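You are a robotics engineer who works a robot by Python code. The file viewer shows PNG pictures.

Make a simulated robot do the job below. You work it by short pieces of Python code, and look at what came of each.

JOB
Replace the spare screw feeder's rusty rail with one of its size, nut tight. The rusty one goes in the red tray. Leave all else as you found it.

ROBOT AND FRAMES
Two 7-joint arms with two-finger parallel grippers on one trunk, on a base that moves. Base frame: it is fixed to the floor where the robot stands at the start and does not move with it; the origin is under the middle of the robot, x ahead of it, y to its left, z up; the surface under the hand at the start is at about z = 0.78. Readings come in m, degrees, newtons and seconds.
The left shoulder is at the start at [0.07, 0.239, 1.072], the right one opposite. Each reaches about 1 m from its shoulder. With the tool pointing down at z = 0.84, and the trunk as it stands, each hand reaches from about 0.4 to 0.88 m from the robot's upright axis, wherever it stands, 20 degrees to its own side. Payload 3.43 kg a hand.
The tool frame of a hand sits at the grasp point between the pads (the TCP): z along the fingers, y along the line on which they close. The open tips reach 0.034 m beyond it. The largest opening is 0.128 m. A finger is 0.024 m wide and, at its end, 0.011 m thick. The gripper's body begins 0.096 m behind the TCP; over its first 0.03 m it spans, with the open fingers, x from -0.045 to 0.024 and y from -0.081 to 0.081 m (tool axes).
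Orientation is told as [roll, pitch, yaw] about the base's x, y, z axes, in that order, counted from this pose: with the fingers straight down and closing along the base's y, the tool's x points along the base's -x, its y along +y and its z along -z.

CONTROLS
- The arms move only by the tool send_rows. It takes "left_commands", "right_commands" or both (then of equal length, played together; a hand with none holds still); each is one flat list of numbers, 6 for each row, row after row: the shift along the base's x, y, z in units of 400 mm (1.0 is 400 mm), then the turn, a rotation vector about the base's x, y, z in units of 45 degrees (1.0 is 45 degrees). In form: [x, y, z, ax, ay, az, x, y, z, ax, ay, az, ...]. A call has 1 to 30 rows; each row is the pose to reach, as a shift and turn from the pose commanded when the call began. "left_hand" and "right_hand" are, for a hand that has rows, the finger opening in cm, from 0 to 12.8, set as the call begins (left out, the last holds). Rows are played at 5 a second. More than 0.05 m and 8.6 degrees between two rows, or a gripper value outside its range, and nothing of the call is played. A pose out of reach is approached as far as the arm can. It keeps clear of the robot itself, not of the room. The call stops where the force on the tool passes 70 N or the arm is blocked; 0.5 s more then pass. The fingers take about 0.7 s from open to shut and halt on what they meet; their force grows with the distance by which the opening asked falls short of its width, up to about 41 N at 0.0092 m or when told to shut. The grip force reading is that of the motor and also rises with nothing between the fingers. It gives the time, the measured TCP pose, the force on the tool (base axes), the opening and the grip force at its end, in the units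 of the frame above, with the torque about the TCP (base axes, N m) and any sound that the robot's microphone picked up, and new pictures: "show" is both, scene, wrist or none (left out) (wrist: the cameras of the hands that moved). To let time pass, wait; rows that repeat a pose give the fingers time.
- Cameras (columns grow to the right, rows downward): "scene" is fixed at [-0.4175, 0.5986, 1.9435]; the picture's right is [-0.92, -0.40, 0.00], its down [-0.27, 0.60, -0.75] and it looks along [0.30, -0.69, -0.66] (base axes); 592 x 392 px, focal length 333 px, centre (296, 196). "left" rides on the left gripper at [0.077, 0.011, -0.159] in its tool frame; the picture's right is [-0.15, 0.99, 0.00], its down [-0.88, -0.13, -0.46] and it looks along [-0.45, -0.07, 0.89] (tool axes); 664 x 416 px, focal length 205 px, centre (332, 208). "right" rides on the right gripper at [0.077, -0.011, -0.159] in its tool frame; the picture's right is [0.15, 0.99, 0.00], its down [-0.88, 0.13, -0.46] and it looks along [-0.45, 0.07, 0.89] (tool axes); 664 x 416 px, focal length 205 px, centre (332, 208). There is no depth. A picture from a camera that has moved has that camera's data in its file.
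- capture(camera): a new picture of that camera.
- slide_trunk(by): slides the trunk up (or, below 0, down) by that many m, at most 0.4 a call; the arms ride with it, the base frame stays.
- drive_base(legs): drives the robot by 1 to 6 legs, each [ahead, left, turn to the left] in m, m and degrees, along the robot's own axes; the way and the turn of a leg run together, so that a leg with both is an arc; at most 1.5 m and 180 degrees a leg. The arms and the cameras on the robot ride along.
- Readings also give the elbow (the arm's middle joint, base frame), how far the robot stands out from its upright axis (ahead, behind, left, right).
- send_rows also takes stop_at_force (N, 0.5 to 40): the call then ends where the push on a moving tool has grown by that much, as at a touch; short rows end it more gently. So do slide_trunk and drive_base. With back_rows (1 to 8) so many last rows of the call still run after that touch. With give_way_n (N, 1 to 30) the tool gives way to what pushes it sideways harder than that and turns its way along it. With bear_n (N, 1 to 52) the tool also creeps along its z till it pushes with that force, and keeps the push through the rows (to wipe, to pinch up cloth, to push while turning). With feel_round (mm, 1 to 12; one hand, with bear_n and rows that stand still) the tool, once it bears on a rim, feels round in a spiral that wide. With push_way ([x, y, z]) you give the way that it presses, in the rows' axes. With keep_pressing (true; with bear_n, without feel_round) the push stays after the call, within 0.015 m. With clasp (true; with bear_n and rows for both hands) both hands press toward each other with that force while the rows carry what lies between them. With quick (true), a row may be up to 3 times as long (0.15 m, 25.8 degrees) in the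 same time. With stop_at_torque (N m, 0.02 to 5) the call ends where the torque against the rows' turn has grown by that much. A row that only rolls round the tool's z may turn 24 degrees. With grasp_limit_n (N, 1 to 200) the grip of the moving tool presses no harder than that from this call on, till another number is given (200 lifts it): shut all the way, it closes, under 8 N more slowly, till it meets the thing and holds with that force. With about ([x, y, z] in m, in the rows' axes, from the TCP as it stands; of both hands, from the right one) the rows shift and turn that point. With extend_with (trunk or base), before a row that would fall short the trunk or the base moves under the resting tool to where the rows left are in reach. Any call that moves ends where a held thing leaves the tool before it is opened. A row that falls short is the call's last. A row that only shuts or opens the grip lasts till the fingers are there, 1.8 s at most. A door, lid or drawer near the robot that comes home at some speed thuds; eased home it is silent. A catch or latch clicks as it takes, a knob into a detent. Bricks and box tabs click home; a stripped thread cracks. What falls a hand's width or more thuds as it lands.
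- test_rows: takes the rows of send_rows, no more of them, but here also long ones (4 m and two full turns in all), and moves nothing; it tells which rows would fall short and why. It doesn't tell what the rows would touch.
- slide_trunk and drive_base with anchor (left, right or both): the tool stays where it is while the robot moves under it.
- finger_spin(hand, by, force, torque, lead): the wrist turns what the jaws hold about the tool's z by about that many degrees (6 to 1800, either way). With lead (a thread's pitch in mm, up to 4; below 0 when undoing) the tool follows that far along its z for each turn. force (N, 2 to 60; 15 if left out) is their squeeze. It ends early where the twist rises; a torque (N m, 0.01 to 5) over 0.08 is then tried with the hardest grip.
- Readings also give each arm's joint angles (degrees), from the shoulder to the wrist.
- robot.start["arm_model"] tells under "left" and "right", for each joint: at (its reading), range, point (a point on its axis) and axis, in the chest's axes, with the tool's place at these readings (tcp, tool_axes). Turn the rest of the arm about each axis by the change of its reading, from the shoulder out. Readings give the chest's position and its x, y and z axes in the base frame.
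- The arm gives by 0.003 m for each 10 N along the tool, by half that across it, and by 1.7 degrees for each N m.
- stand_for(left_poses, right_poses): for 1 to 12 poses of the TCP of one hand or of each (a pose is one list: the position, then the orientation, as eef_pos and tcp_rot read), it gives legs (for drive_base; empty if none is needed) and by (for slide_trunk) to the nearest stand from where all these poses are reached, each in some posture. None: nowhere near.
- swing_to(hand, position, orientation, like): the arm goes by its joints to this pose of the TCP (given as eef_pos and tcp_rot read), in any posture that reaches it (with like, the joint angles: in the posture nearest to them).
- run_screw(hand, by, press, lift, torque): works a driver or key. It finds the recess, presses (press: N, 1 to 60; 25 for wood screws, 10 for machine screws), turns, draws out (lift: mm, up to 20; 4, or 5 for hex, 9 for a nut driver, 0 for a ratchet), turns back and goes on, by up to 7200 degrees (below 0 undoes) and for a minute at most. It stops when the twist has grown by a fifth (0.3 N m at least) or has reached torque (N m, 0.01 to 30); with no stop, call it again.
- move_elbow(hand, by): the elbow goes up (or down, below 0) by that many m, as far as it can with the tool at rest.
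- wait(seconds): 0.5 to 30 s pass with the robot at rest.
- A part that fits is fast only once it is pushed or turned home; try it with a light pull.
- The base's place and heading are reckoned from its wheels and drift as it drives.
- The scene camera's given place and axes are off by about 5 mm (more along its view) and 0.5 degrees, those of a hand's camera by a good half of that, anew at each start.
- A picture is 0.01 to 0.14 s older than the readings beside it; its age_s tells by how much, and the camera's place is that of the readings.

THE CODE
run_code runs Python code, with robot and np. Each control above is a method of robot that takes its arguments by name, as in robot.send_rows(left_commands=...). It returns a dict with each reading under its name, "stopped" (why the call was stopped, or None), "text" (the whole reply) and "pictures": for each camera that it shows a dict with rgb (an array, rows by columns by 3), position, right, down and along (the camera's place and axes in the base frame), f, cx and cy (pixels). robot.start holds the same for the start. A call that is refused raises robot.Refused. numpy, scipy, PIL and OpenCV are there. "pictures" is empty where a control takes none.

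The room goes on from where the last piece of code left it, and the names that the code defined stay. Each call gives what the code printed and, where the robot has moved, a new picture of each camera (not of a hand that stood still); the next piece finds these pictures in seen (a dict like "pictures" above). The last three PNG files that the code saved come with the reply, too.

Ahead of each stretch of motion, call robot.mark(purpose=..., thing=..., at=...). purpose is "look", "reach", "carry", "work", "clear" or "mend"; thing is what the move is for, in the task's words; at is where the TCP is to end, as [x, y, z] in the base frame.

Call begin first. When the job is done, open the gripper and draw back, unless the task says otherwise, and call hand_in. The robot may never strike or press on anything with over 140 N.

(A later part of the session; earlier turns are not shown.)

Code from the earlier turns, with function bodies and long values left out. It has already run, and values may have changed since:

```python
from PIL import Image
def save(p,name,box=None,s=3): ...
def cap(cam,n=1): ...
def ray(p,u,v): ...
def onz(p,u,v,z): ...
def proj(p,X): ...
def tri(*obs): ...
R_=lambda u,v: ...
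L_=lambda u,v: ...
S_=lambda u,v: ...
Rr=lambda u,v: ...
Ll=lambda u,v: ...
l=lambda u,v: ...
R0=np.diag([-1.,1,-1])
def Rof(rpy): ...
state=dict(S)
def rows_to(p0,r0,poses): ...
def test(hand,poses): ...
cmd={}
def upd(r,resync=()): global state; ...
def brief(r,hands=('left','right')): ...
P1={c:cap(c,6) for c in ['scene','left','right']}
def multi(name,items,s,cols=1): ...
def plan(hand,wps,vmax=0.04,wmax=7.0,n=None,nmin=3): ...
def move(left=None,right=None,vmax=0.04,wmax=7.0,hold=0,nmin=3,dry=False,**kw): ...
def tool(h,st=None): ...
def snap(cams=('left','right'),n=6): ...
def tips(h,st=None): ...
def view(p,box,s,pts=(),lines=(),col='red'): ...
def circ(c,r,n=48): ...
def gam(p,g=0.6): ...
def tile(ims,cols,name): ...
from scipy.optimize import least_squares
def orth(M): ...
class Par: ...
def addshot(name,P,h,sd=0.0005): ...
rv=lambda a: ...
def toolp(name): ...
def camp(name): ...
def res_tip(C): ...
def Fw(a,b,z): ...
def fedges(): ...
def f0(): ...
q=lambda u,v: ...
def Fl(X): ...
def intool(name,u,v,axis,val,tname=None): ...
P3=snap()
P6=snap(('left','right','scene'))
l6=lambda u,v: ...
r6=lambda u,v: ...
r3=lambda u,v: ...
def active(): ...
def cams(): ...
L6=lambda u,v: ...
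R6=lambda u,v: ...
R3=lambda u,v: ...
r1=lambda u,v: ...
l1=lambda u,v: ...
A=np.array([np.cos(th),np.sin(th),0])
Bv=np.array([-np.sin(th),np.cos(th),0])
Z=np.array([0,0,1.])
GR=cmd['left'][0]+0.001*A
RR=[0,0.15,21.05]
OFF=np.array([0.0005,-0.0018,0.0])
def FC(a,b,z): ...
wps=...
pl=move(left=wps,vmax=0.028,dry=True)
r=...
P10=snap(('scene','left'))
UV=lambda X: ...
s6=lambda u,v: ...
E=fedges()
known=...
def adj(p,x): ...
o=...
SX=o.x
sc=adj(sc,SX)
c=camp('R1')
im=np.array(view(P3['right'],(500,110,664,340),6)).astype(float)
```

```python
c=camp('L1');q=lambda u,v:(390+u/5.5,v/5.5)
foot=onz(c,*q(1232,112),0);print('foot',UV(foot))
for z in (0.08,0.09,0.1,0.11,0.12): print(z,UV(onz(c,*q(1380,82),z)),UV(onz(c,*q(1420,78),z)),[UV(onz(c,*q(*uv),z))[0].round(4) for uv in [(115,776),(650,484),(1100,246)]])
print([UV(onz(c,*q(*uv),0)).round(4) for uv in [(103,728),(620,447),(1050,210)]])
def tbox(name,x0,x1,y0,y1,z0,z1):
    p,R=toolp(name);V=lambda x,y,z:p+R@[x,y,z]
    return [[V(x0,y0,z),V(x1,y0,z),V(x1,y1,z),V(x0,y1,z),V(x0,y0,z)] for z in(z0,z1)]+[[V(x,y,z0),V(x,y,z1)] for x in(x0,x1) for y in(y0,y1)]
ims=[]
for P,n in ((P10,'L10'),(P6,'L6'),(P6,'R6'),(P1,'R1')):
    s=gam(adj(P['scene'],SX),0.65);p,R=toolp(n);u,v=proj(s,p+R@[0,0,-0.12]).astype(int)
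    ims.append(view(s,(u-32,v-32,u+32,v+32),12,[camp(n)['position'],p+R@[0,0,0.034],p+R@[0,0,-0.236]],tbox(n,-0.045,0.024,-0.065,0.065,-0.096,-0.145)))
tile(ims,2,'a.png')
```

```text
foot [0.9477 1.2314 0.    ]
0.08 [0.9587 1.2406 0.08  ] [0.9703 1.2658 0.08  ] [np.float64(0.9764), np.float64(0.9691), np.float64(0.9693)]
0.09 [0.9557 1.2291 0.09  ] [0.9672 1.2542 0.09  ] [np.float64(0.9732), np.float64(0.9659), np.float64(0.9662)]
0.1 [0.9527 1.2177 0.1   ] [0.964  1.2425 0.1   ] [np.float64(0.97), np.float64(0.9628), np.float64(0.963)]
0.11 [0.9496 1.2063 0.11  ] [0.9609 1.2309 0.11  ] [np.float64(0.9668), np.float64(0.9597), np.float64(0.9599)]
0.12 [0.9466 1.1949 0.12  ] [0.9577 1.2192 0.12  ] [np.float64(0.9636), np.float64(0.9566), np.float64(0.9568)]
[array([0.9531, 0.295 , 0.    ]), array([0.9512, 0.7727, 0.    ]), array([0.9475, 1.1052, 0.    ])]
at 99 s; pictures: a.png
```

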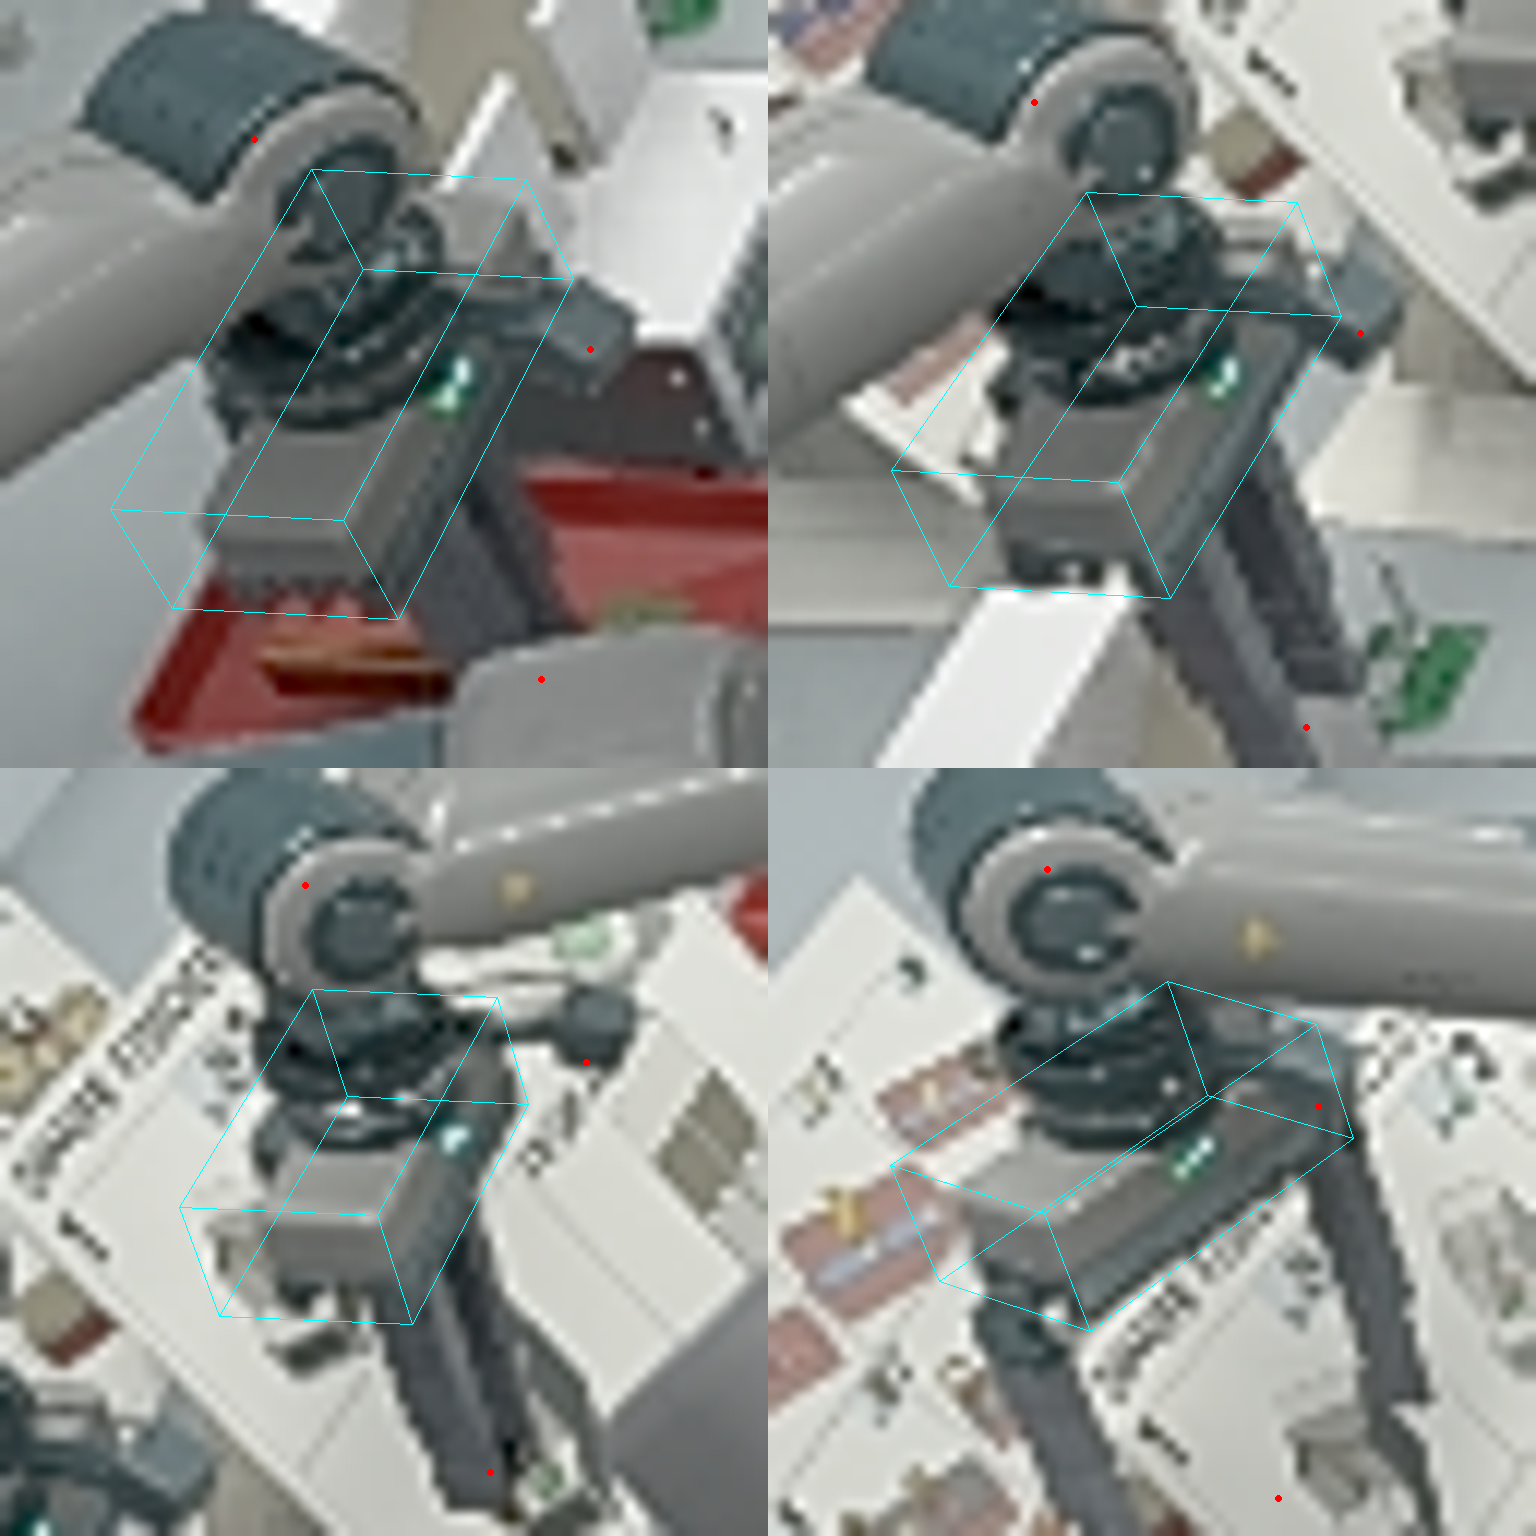

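```python
cmd['left']=(FC(0.031,0.16,0.8222),Rof(RR))
robot.mark(purpose='clear',thing='rusty rail',at=[float(x) for x in FC(0.031,0.16,0.86)])
r=upd(robot.send_rows(left_commands=[0]*6,left_hand=2.8)); brief(r,('left',))
GN=np.array([0.8546,0.2908,0.8193])-OFF
HOV=GN-0.035*A+0.045*Z
robot.mark(purpose='reach',thing='new green rail',at=[float(x) for x in GN])
wps=[(FC(0.033,0.16,0.862),RR),(FC(0.10,0.16,0.89),[0.5,0,5]),(HOV,[5,0,-71.7])]
pl=move(left=wps,dry=True)
print(np.array([[(p-GR)@A+0.042,(p-GR)@Bv,p[2],q.as_euler('xyz',degrees=True)[2]] for p,q in pl['left']]))
r=move(left=wps)
P11=snap(('left','right','scene'));addshot('L11',P11,'left',0.0012);addshot('R11',P11,'right',0.0012)
view(gam(camp('L11'),0.8),(260,60,560,300),5).save('a.png')
view(gam(P11['scene'],0.8),(0,180,180,330),7).save('b.png')
```

```text
t 99.5 stopped: None
  left [0.4641, 0.1561, 0.8247] [0.2, 0.1, 21.0] F [0.2, 0.0, -0.1] T [0.0, -0.02, -0.01] w 0.0275 g 0.1 q [94.3, 40.5, -95.7, 137.1, 90.0, -85.7, 117.4]
   left_mean force [0.18, -0.07, -0.46]
   right_mean force [0.1, -0.11, -0.36]
18 every row is in reach
[[  0.0311   0.16     0.8322  21.05  ]
 [  0.0322   0.16     0.8545  21.05  ]
 [  0.0511   0.1601   0.8784  17.0056]
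 [  0.0777   0.1601   0.8872  10.4768]
 [  0.1043   0.1599   0.89     3.9488]
 [  0.1311   0.1595   0.89    -2.5781]
 [  0.1577   0.159    0.8898  -9.1045]
 [  0.1843   0.1585   0.8895 -15.6302]
 [  0.2108   0.1578   0.8889 -22.1551]
 [  0.2371   0.1571   0.8878 -28.6792]
 [  0.2633   0.1562   0.8863 -35.2022]
 [  0.2894   0.1553   0.8842 -41.724 ]
 [  0.3153   0.1542   0.8814 -48.2444]
 [  0.341    0.153    0.8778 -54.763 ]
 [  0.3665   0.1517   0.8734 -61.2794]
 [  0.3885   0.1504   0.8688 -66.9248]
 [  0.402    0.1495   0.8656 -70.3979]
 [  0.407    0.1492   0.8643 -71.7   ]]
t 103.8 stopped: None
  left [0.8209, 0.2797, 0.8662] [5.2, -0.1, -71.6] F [-0.6, 0.2, 0.0] T [0.01, -0.01, 0.01] w 0.0275 g 0.0 q [93.8, 31.9, -90.8, 66.5, 88.3, -89.1, -37.2]
at 104 s; pictures: scene, left, a.png, b.png
```

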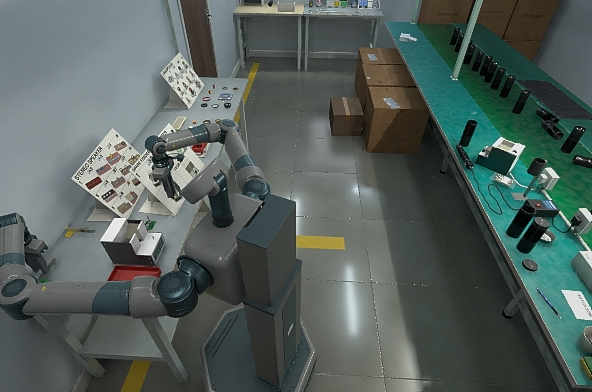

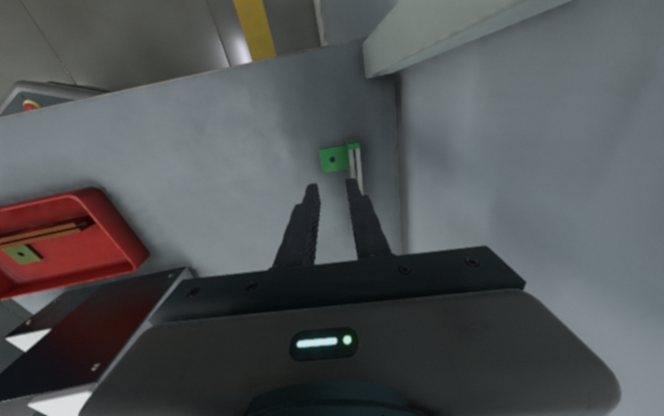

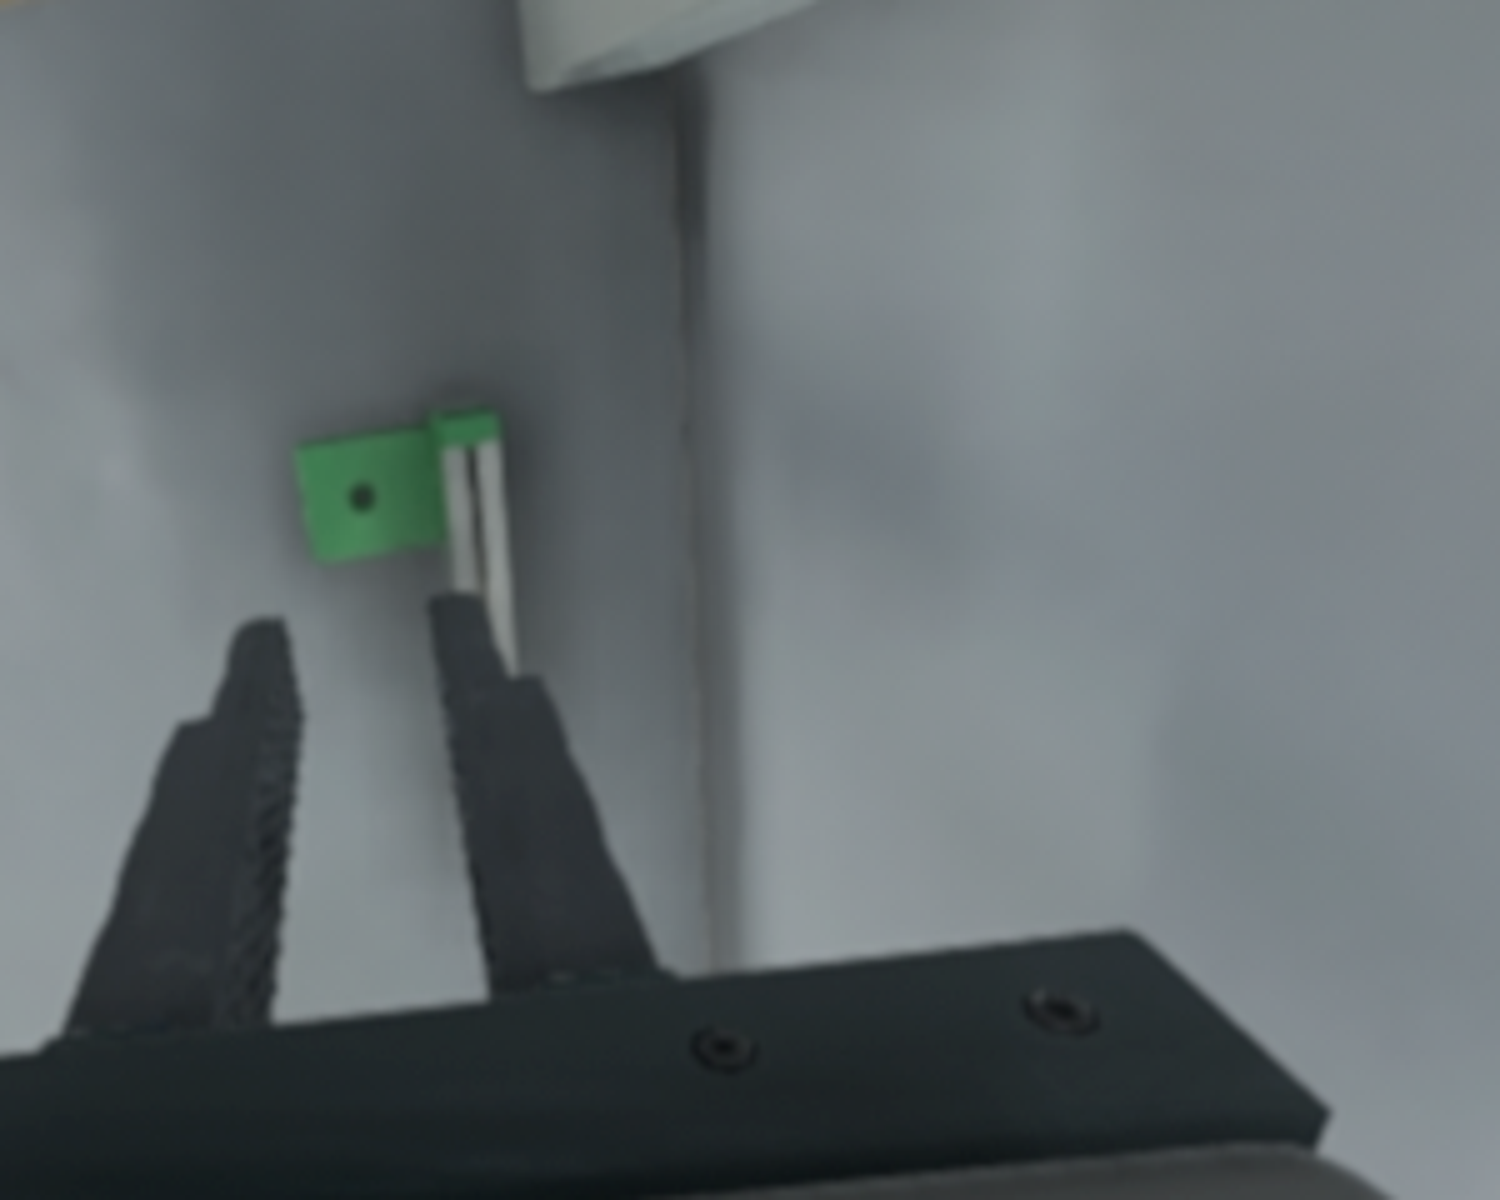

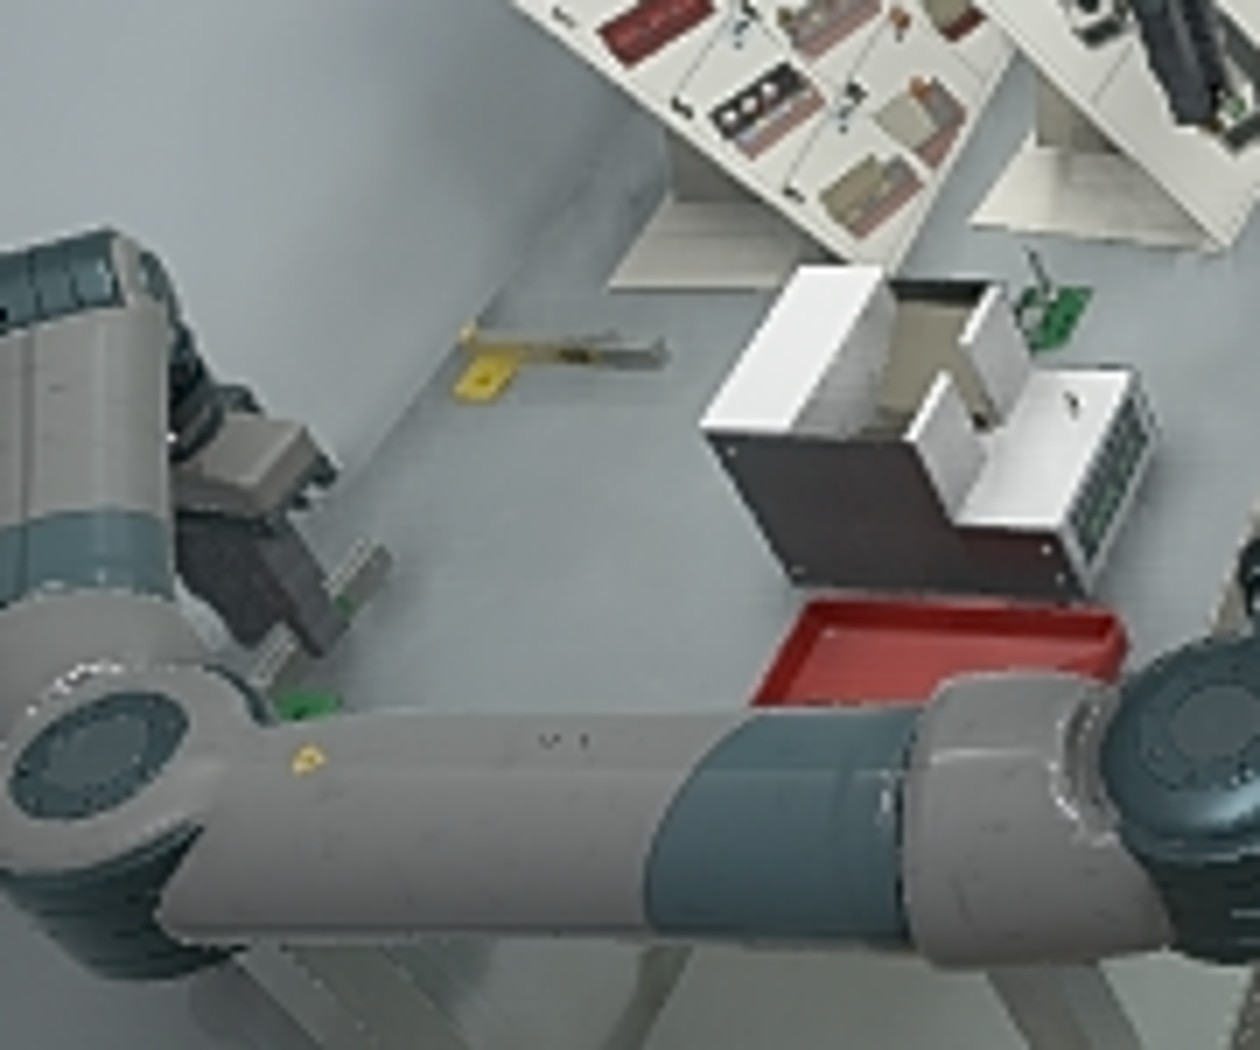

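```python
c=camp('L11');q=lambda u,v:(c,260+u/5,60+v/5)
for n,o in {'hole':[r1(975,283),l1(875,906),q(362,497)],'endtop':[r1(1130,447),l1(1050,1053),q(470,430)]}.items():
    X,e=tri(*o);print(n,X,e)
for zt in (0.776,0.778,0.780):
    print(zt,'hole',onz(*q(362,497),zt+.004),'tab',onz(*q(296,446),zt+.004),onz(*q(321,566),zt+.004),'end',onz(*q(470,430),zt+.0225),'slot',onz(*q(469,450),zt+.02),onz(*q(480,570),zt+.02))
print('edge',UV(onz(*q(677,150),0.778)),UV(onz(*q(711,950),0.778)),'post',UV(onz(*q(530,93),0.778)))
print('tool',toolp('L11')[0],UV(toolp('L11')[0]),cmd['left'][0],'cam',UV(c['position']))
def railm(p,R):
    # rail frame: origin under the grip point, on the rail's bottom; x along the rail
    W=lambda a,b,z:p+R@np.array([a-0.042,b,z])
    return [[W(0.0072,-0.006,.004),W(0.0072,-0.0375,.004),W(0.034,-0.0375,.004),W(0.034,-0.006,.004)],
            [W(0.0205+.003*np.cos(t),-0.0243+.003*np.sin(t),.004) for t in np.linspace(0,6.29,20)],
            [W(0.004,-.0063,.0225),W(0.004,.0063,.0225),W(0.0095,.0063,.0225),W(0.0095,-.0063,.0225),W(0.004,-.0063,.0225)],
            [W(0.0095,-.006,.02),W(0.13,-.006,.02),W(0.13,.006,.02),W(0.0095,.006,.02)],[W(0.0095,0,.02),W(0.13,0,.02)]]
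Rg=Rof([0,0,-71.7]).as_matrix();h=onz(*q(362,497),0.782);pg=h-Rg@[0.0205-0.042,-0.0243,0.004];print(pg)
tile([view(gam(c,0.7),(310,135,375,205),11,[],railm(pg,Rg)),view(gam(camp('L6'),0.7),(290,130,355,200),11,[],railm(Fw(0.042,0,0.847),Rof([0,0,20.9]).as_matrix())),
 view(gam(camp('L1'),0.7),(335,200,400,270),11,[],railm(pg,Rg)),view(gam(camp('R1'),0.7),(487,220,552,290),11,[],railm(pg,Rg))],2,'a.png')
tile([view(gam(c,0.6),(0,205,100,275),10),view(gam(camp('L10'),0.7),(40,200,240,340),5)],1,'b.png')
```

```text
hole [0.8242 0.3009 0.7822] [array([0.5, 0.1]), array([-0.7, -0.2]), array([ 0.7, -0.6])]
endtop [0.8423 0.3226 0.7999] [array([0.4, 0.5]), array([-0.7, -0.5]), array([ 0.4, -0.7])]
0.776 hole [0.8239 0.2996 0.78  ] tab [0.8065 0.309  0.78  ] [0.8168 0.2813 0.78  ] end [0.8423 0.3216 0.7985] slot [0.8436 0.317  0.796 ] [0.8522 0.2904 0.796 ]
0.778 hole [0.8236 0.3001 0.782 ] tab [0.8064 0.3094 0.782 ] [0.8166 0.2819 0.782 ] end [0.8419 0.3219 0.8005] slot [0.8431 0.3173 0.798 ] [0.8517 0.291  0.798 ]
0.78 hole [0.8233 0.3005 0.784 ] tab [0.8062 0.3097 0.784 ] [0.8163 0.2825 0.784 ] end [0.8414 0.3222 0.8025] slot [0.8427 0.3176 0.8   ] [0.8512 0.2915 0.8   ]
edge [0.9576 0.0447 0.778 ] [ 0.9572 -0.1772  0.778 ] post [0.9271 0.061  0.778 ]
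tool [0.8204 0.2778 0.8663] [ 0.8655 -0.0331  0.8663] [0.8214 0.2801 0.8643] cam [0.8656 0.0473 1.0259]
[0.8534 0.2873 0.778 ]
at 104 s; pictures: a.png, b.png
```

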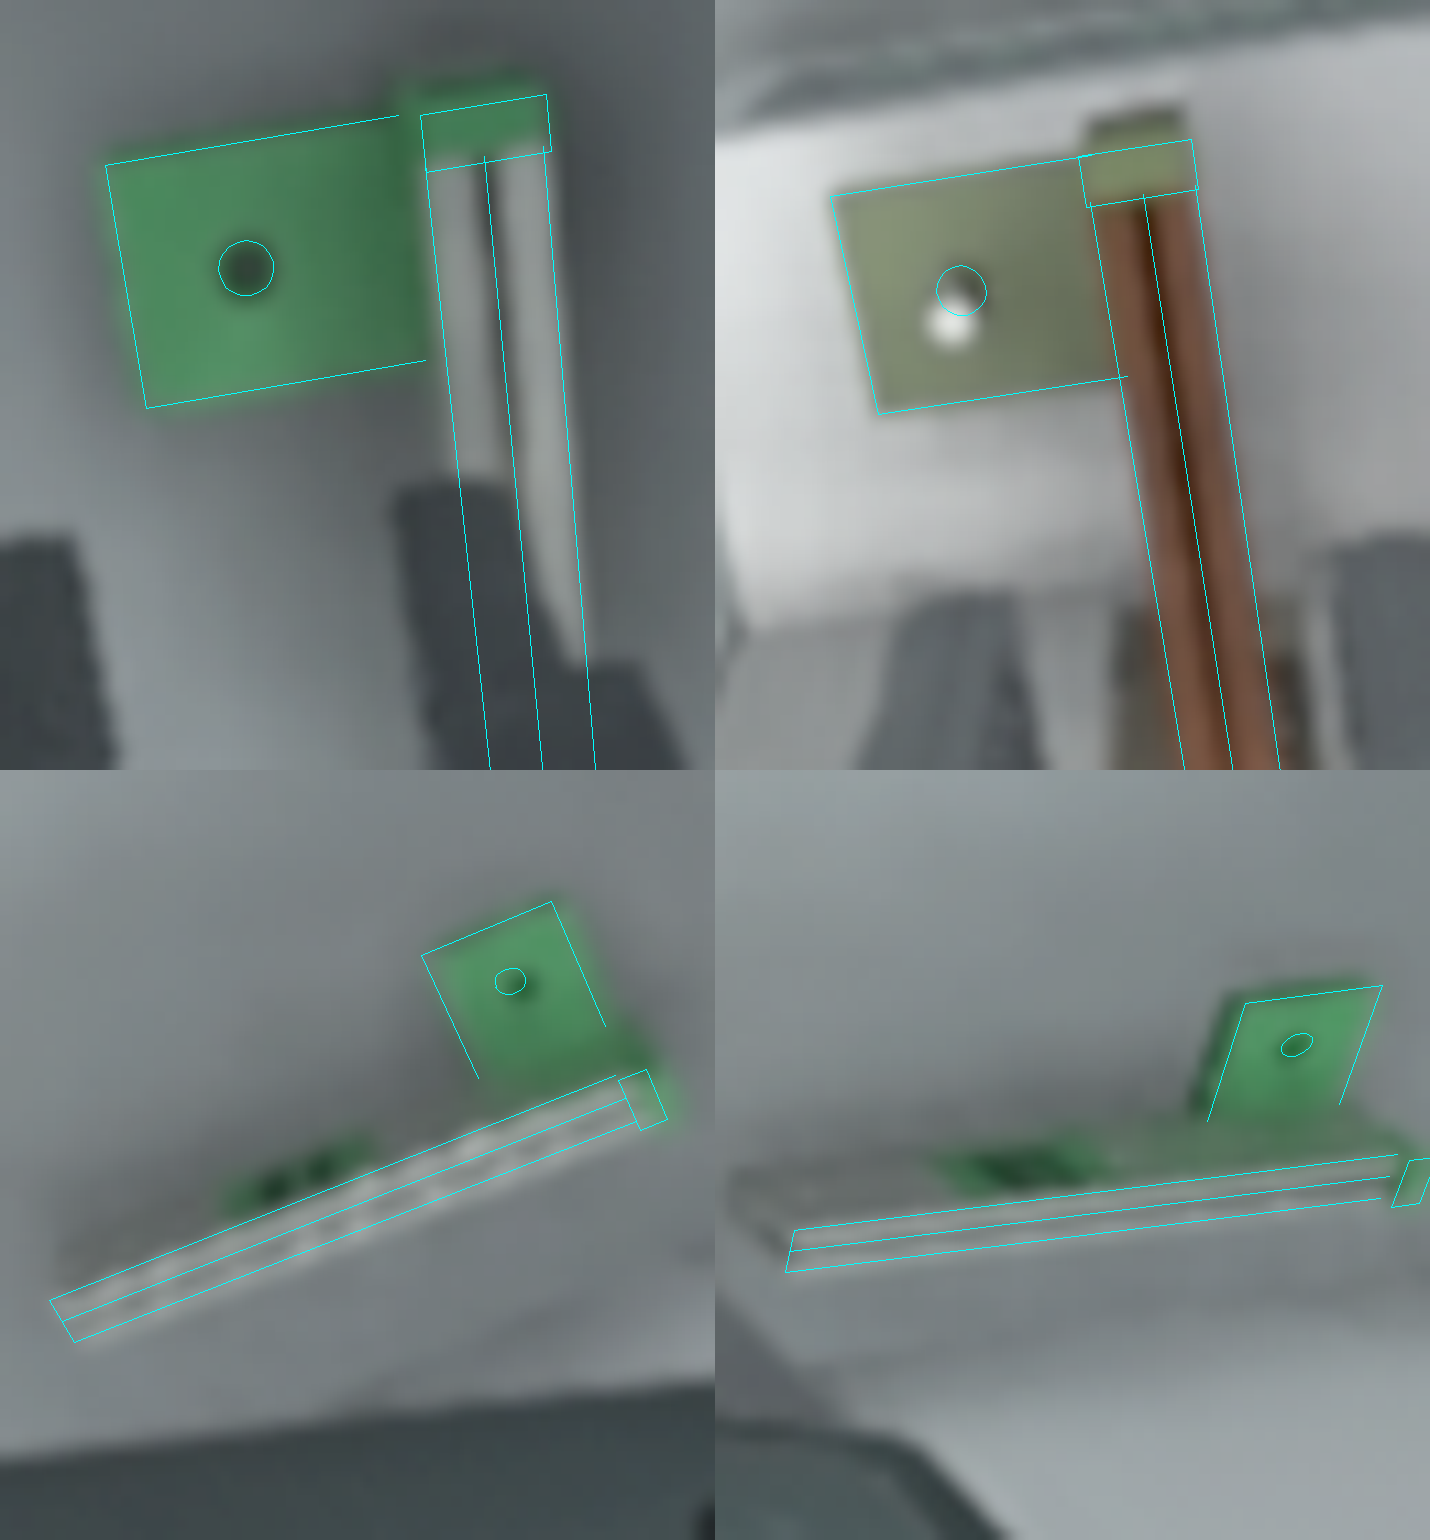

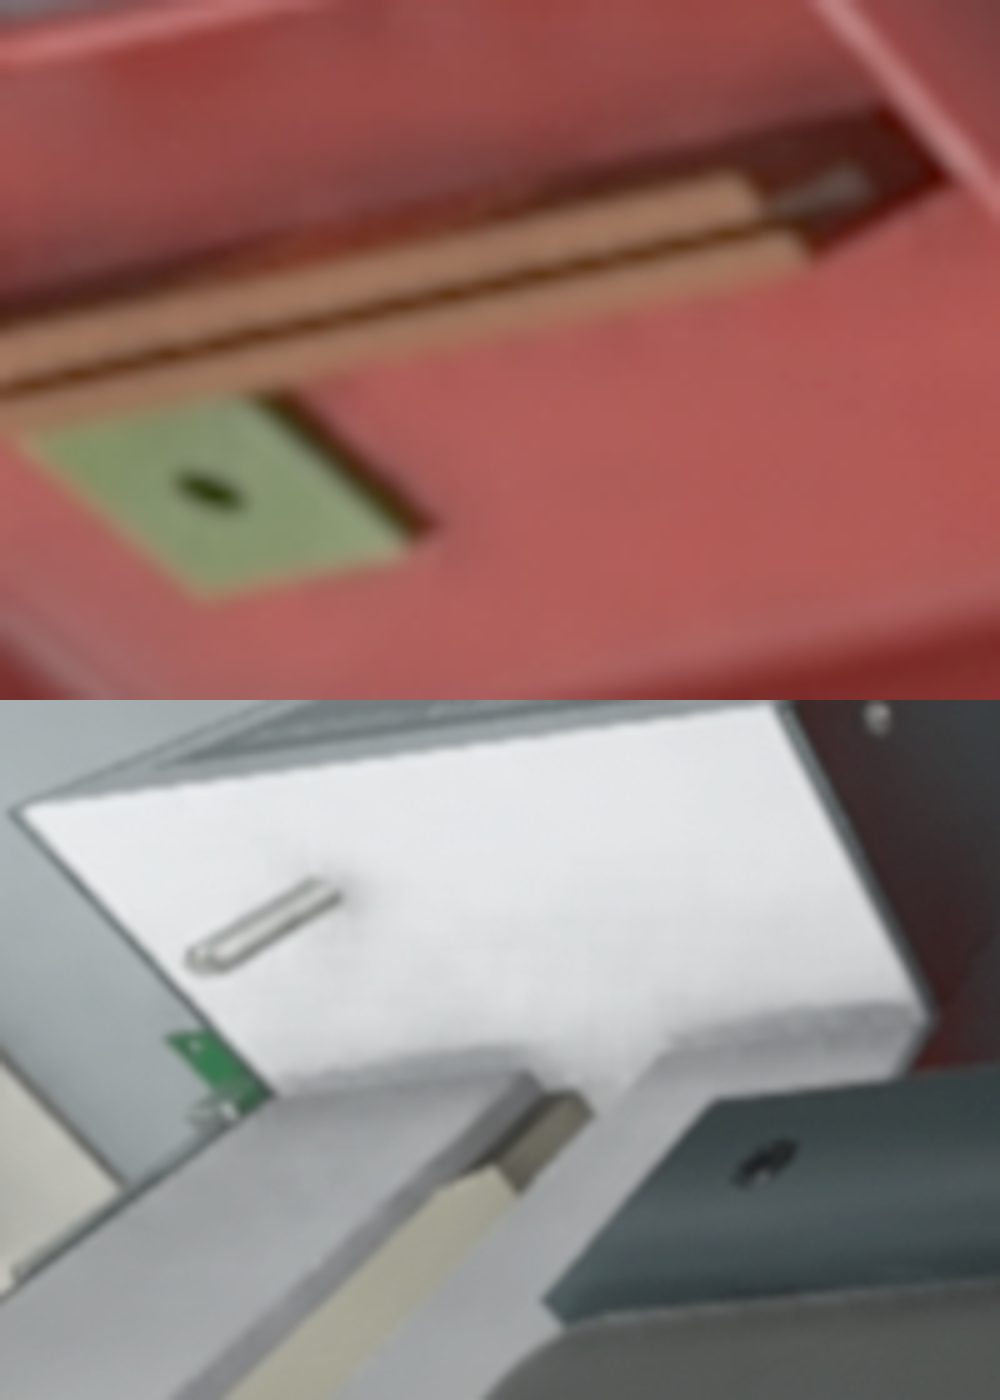

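```python
d11=cmd['left'][0]-toolp('L11')[0]
nn=Rg[:,1]
GN=pg+[0,0,0.0424]-0.0016*nn-0.0002*Rg[:,0]+d11
RN=[3.8,0,-71.7]
robot.mark(purpose='reach',thing='new green rail',at=[float(x) for x in GN])
wps=[(GN+0.024*Z-0.004*nn,RN),(GN,RN)]
pl=move(left=wps,vmax=0.008,dry=True)
print(np.array([[(p-GN)@nn,(p-GN)@Rg[:,0],(p-GN)[2]] for p,q in pl['left']]))
r=move(left=wps,vmax=0.008,stop_at_force=5)
P12=snap(('left',));addshot('L12',P12,'left',0.0012)
p,R=toolp('L12');print(p,UV(p))
view(gam(camp('L12'),0.7),(280,130,380,250),10,[],railm(pg,Rg)).save('a.png')
```

```text
11 every row is in reach
[[-0.0309 -0.0011  0.0453]
 [-0.0268 -0.0009  0.0437]
 [-0.0206 -0.0006  0.0407]
 [-0.0144 -0.0004  0.0368]
 [-0.0089 -0.0001  0.0319]
 [-0.0048 -0.      0.0259]
 [-0.0025  0.      0.0189]
 [-0.001   0.      0.0117]
 [-0.0002  0.      0.0054]
 [-0.      0.      0.0015]
 [ 0.      0.      0.    ]]
t 107.6 stopped: None
  left [0.8509, 0.2889, 0.8212] [3.7, -0.2, -71.8] F [-0.1, -0.5, 0.2] T [0.02, 0.01, -0.03] w 0.0275 g 0.1 q [90.4, 27.1, -92.1, 53.5, 88.8, -85.8, -45.2]
[0.8527 0.2871 0.8214] [ 0.899  -0.0359  0.8214]
at 108 s; pictures: scene, left, a.png
```

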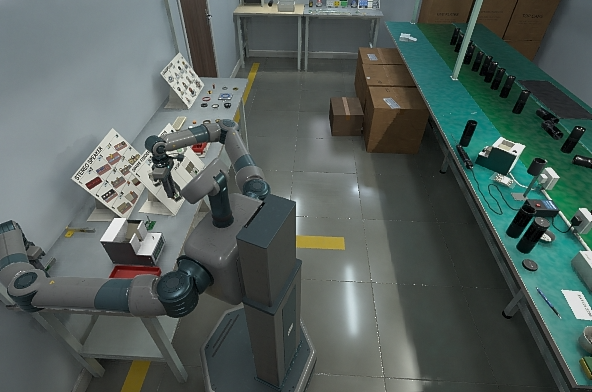

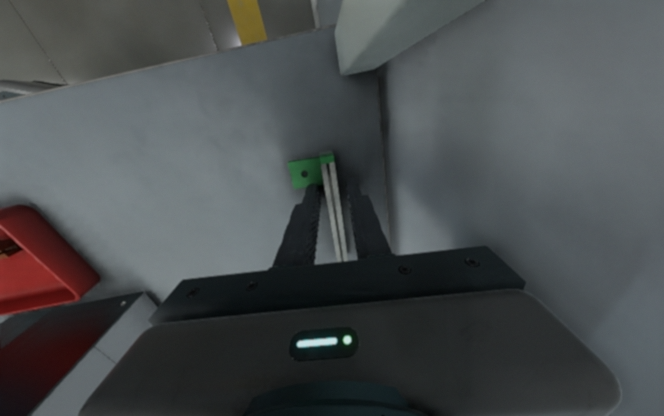

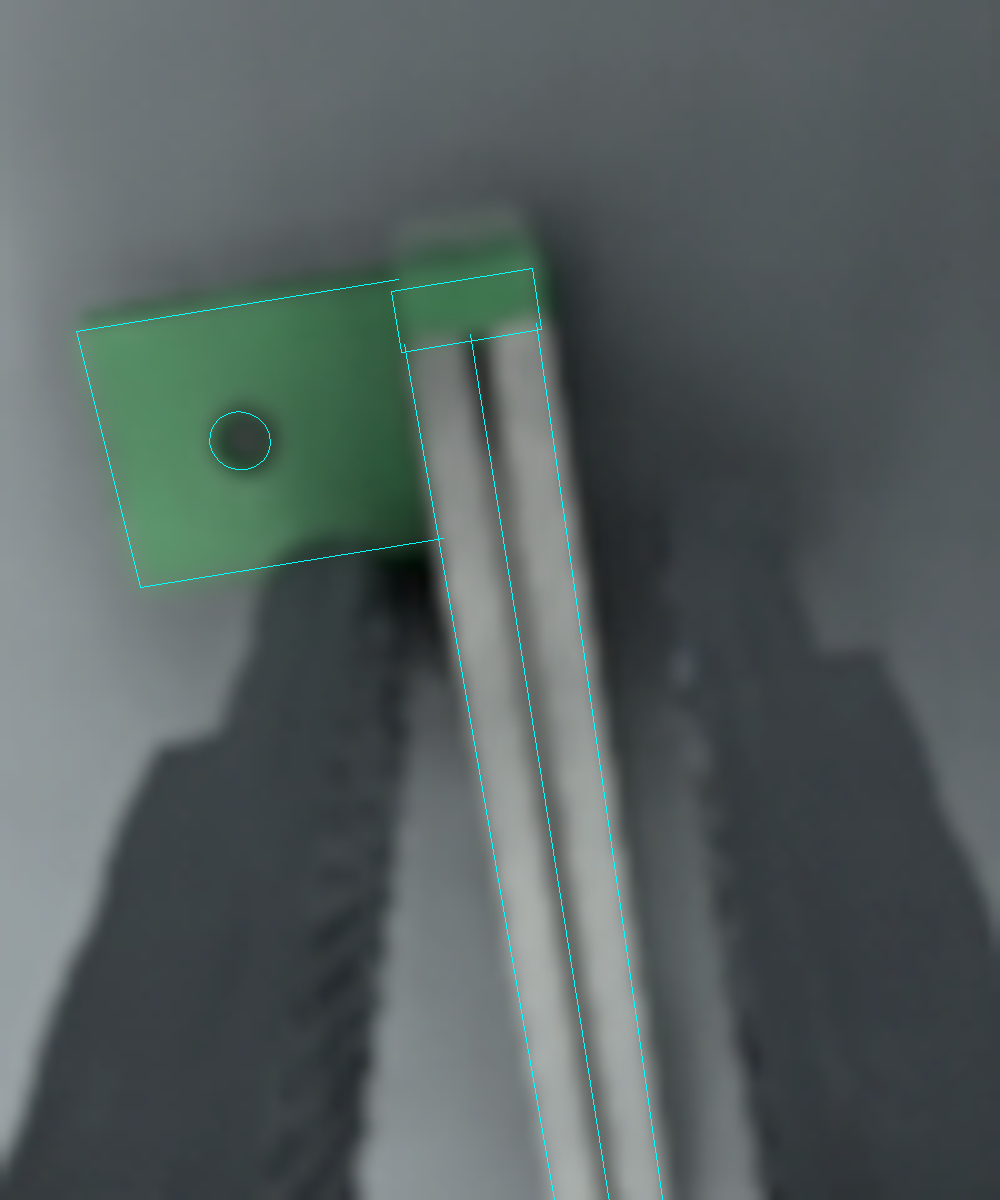

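```python
r=upd(robot.send_rows(left_commands=[0]*6,left_hand=0,grasp_limit_n=12)); brief(r,('left',))
assert 0.009<state['left_width']<0.016
robot.mark(purpose='carry',thing='new green rail',at=[float(x) for x in GR])
wps=[(GN+0.025*Z-0.004*nn,RN),(GN+0.075*Z-0.06*nn,[2,0,-68])]
r=move(left=wps,vmax=0.03,left_hand=0,grasp_limit_n=200)
P13=snap(('left',));addshot('L13',P13,'left',0.0012)
def inhand(name,x=np.zeros(6)):
    p,R=toolp(name);Rb=R@R0; return p+Rb@(np.array([0,0,-0.0414])+x[:3]),Rb@rv(x[3:])
tile([view(gam(camp(n),0.7),(280,140,360,265),10,[],railm(*inhand(n))) for n in('L9','L13')],2,'a.png')
```

```text
t 109.1 stopped: None
  left [0.8511, 0.289, 0.8218] [3.7, 0.1, -71.6] F [0.5, -0.5, 3.0] T [-0.01, 0.14, 0.0] w 0.0125 g 10.6 q [90.5, 27.1, -92.1, 53.7, 88.6, -85.9, -45.0]
   left_mean force [-0.04, 0.18, 0.48]
   right_mean force [-0.01, 0.06, -0.32]
t 111.0 stopped: None
  left [0.7936, 0.2705, 0.8951] [2.0, 0.0, -68.0] F [0.3, 0.5, -1.2] T [0.04, -0.02, 0.0] w 0.0116 g 40.9 q [96.8, 32.9, -91.3, 70.1, 92.7, -93.0, -30.8]
at 111 s; pictures: scene, left, a.png
```

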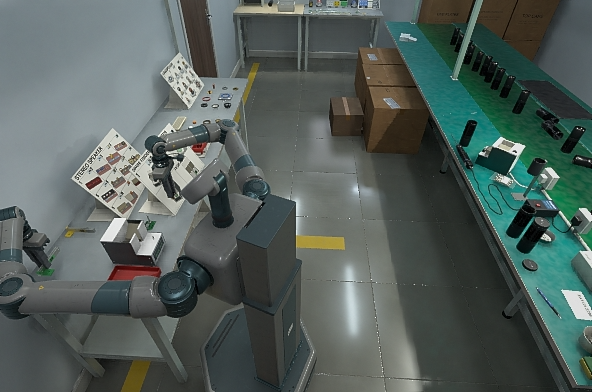

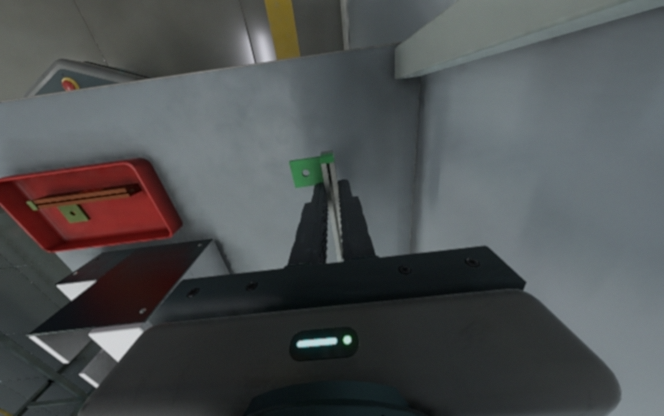

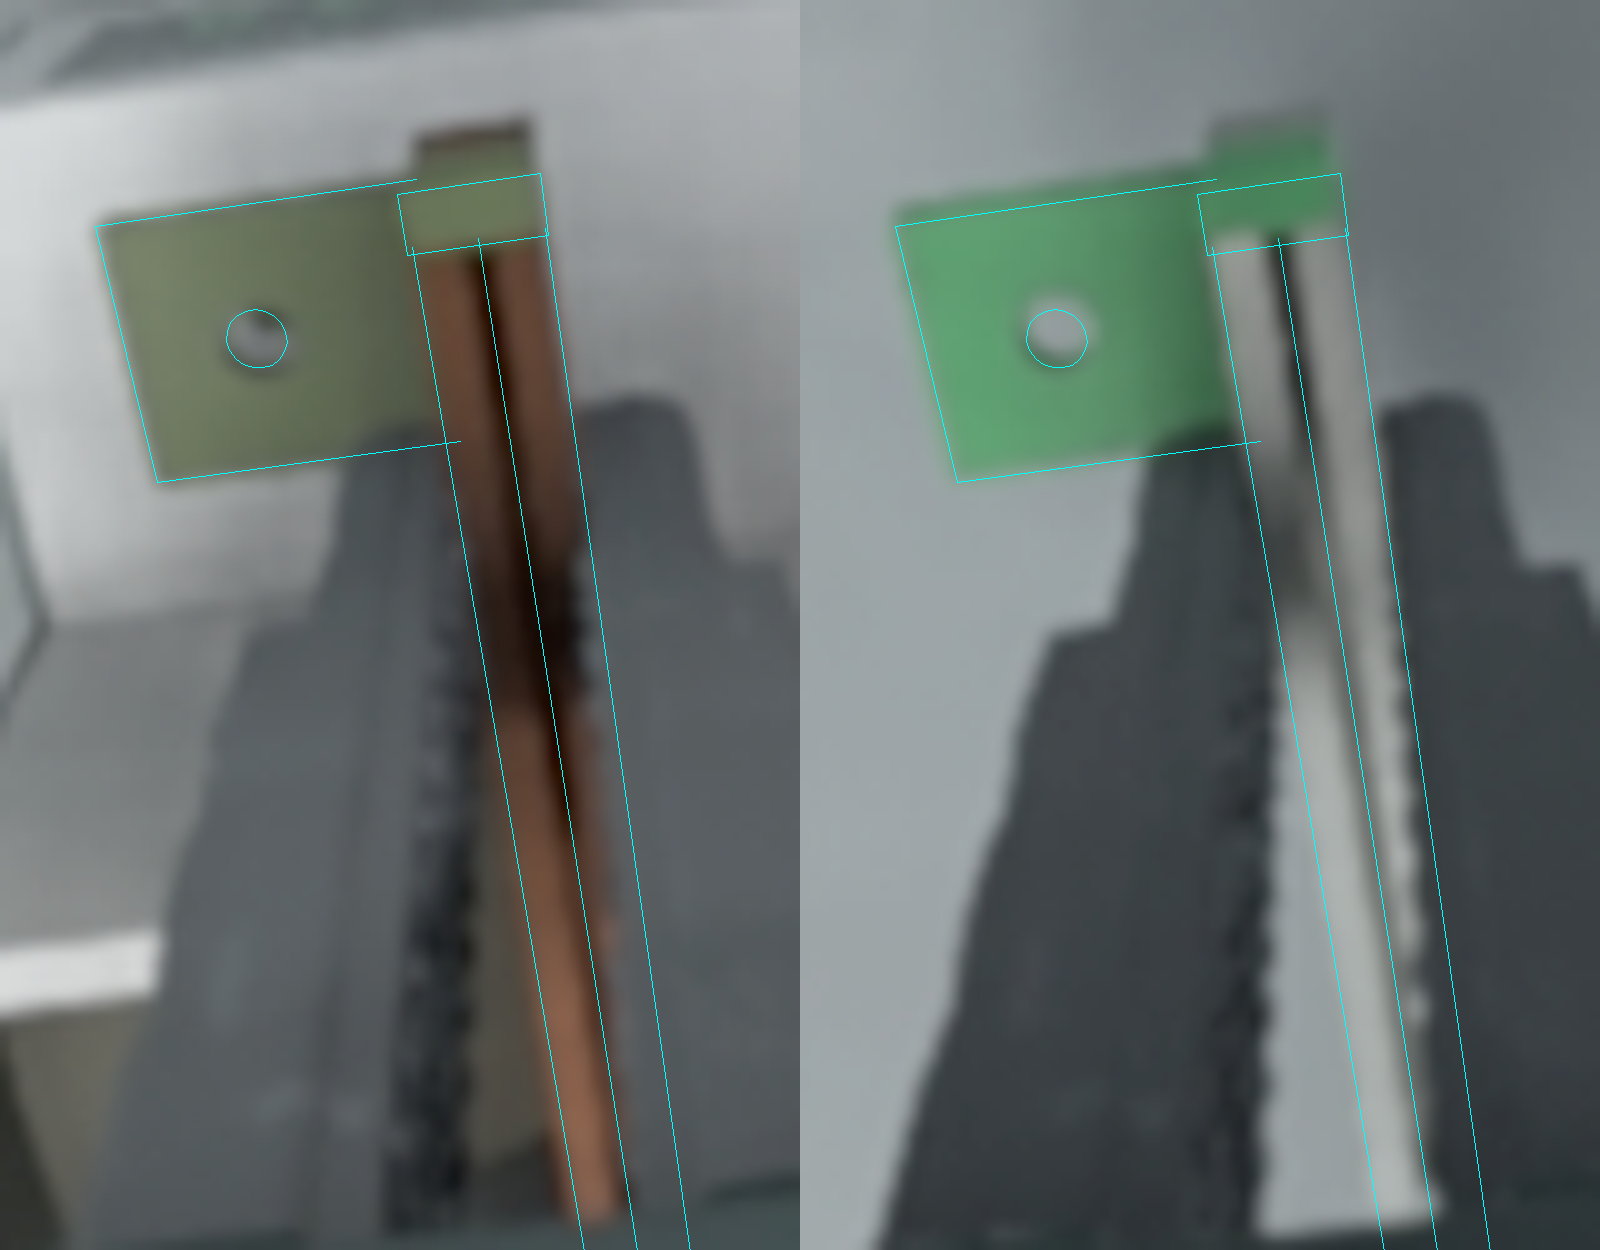

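```python
wps=[(FC(0.24,0.125,0.98),[0.8,0,-28]),(FC(0.075,0.025,0.995),[0,0.15,16]),(FC(0.033,0,0.974),RR)]
pl=move(left=wps,vmax=0.035,dry=True)
print(np.array([[(p-GR)@A+0.042,(p-GR)@Bv,p[2],q.as_euler('xyz',degrees=True)[2]] for p,q in pl['left']]))
r=move(left=wps,vmax=0.035)
P14=snap(('left','right','scene'));addshot('L14',P14,'left',0.0012);addshot('R14',P14,'right',0.0012)
view(gam(camp('L14'),0.8),(270,110,410,270),8,[],railm(*inhand('L14'))).save('a.png')
view(gam(camp('R14'),0.8),(440,170,664,370),6,[],railm(*inhand('L14'))).save('b.png')
```

```text
17 every row is in reach
[[  0.3737   0.1495   0.8988 -66.2165]
 [  0.36     0.1496   0.9107 -62.2036]
 [  0.3385   0.1481   0.9285 -55.9609]
 [  0.3151   0.1448   0.9459 -49.2719]
 [  0.2915   0.14     0.9606 -42.5824]
 [  0.2678   0.1338   0.972  -35.8921]
 [  0.2442   0.1264   0.9792 -29.2012]
 [  0.2213   0.1175   0.983  -22.51  ]
 [  0.1993   0.1061   0.9862 -15.8188]
 [  0.1773   0.0929   0.9889  -9.1277]
 [  0.1547   0.078    0.9912  -2.4365]
 [  0.1303   0.0613   0.9931   4.2547]
 [  0.1031   0.0428   0.9945  10.7608]
 [  0.0748   0.0249   0.995   16.0282]
 [  0.0514   0.0109   0.986   19.1502]
 [  0.0381   0.003    0.9772  20.5657]
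 [  0.033    0.       0.974   21.05  ]]
t 114.9 stopped: None
  left [0.5238, 0.0069, 0.9762] [0.3, 0.3, 21.1] F [-0.5, 0.1, -2.1] T [0.02, 0.03, -0.01] w 0.0116 g 40.5 q [110.9, 18.6, -90.3, 112.3, 110.8, -88.5, 114.5]
at 115 s; pictures: scene, left, a.png, b.png
```

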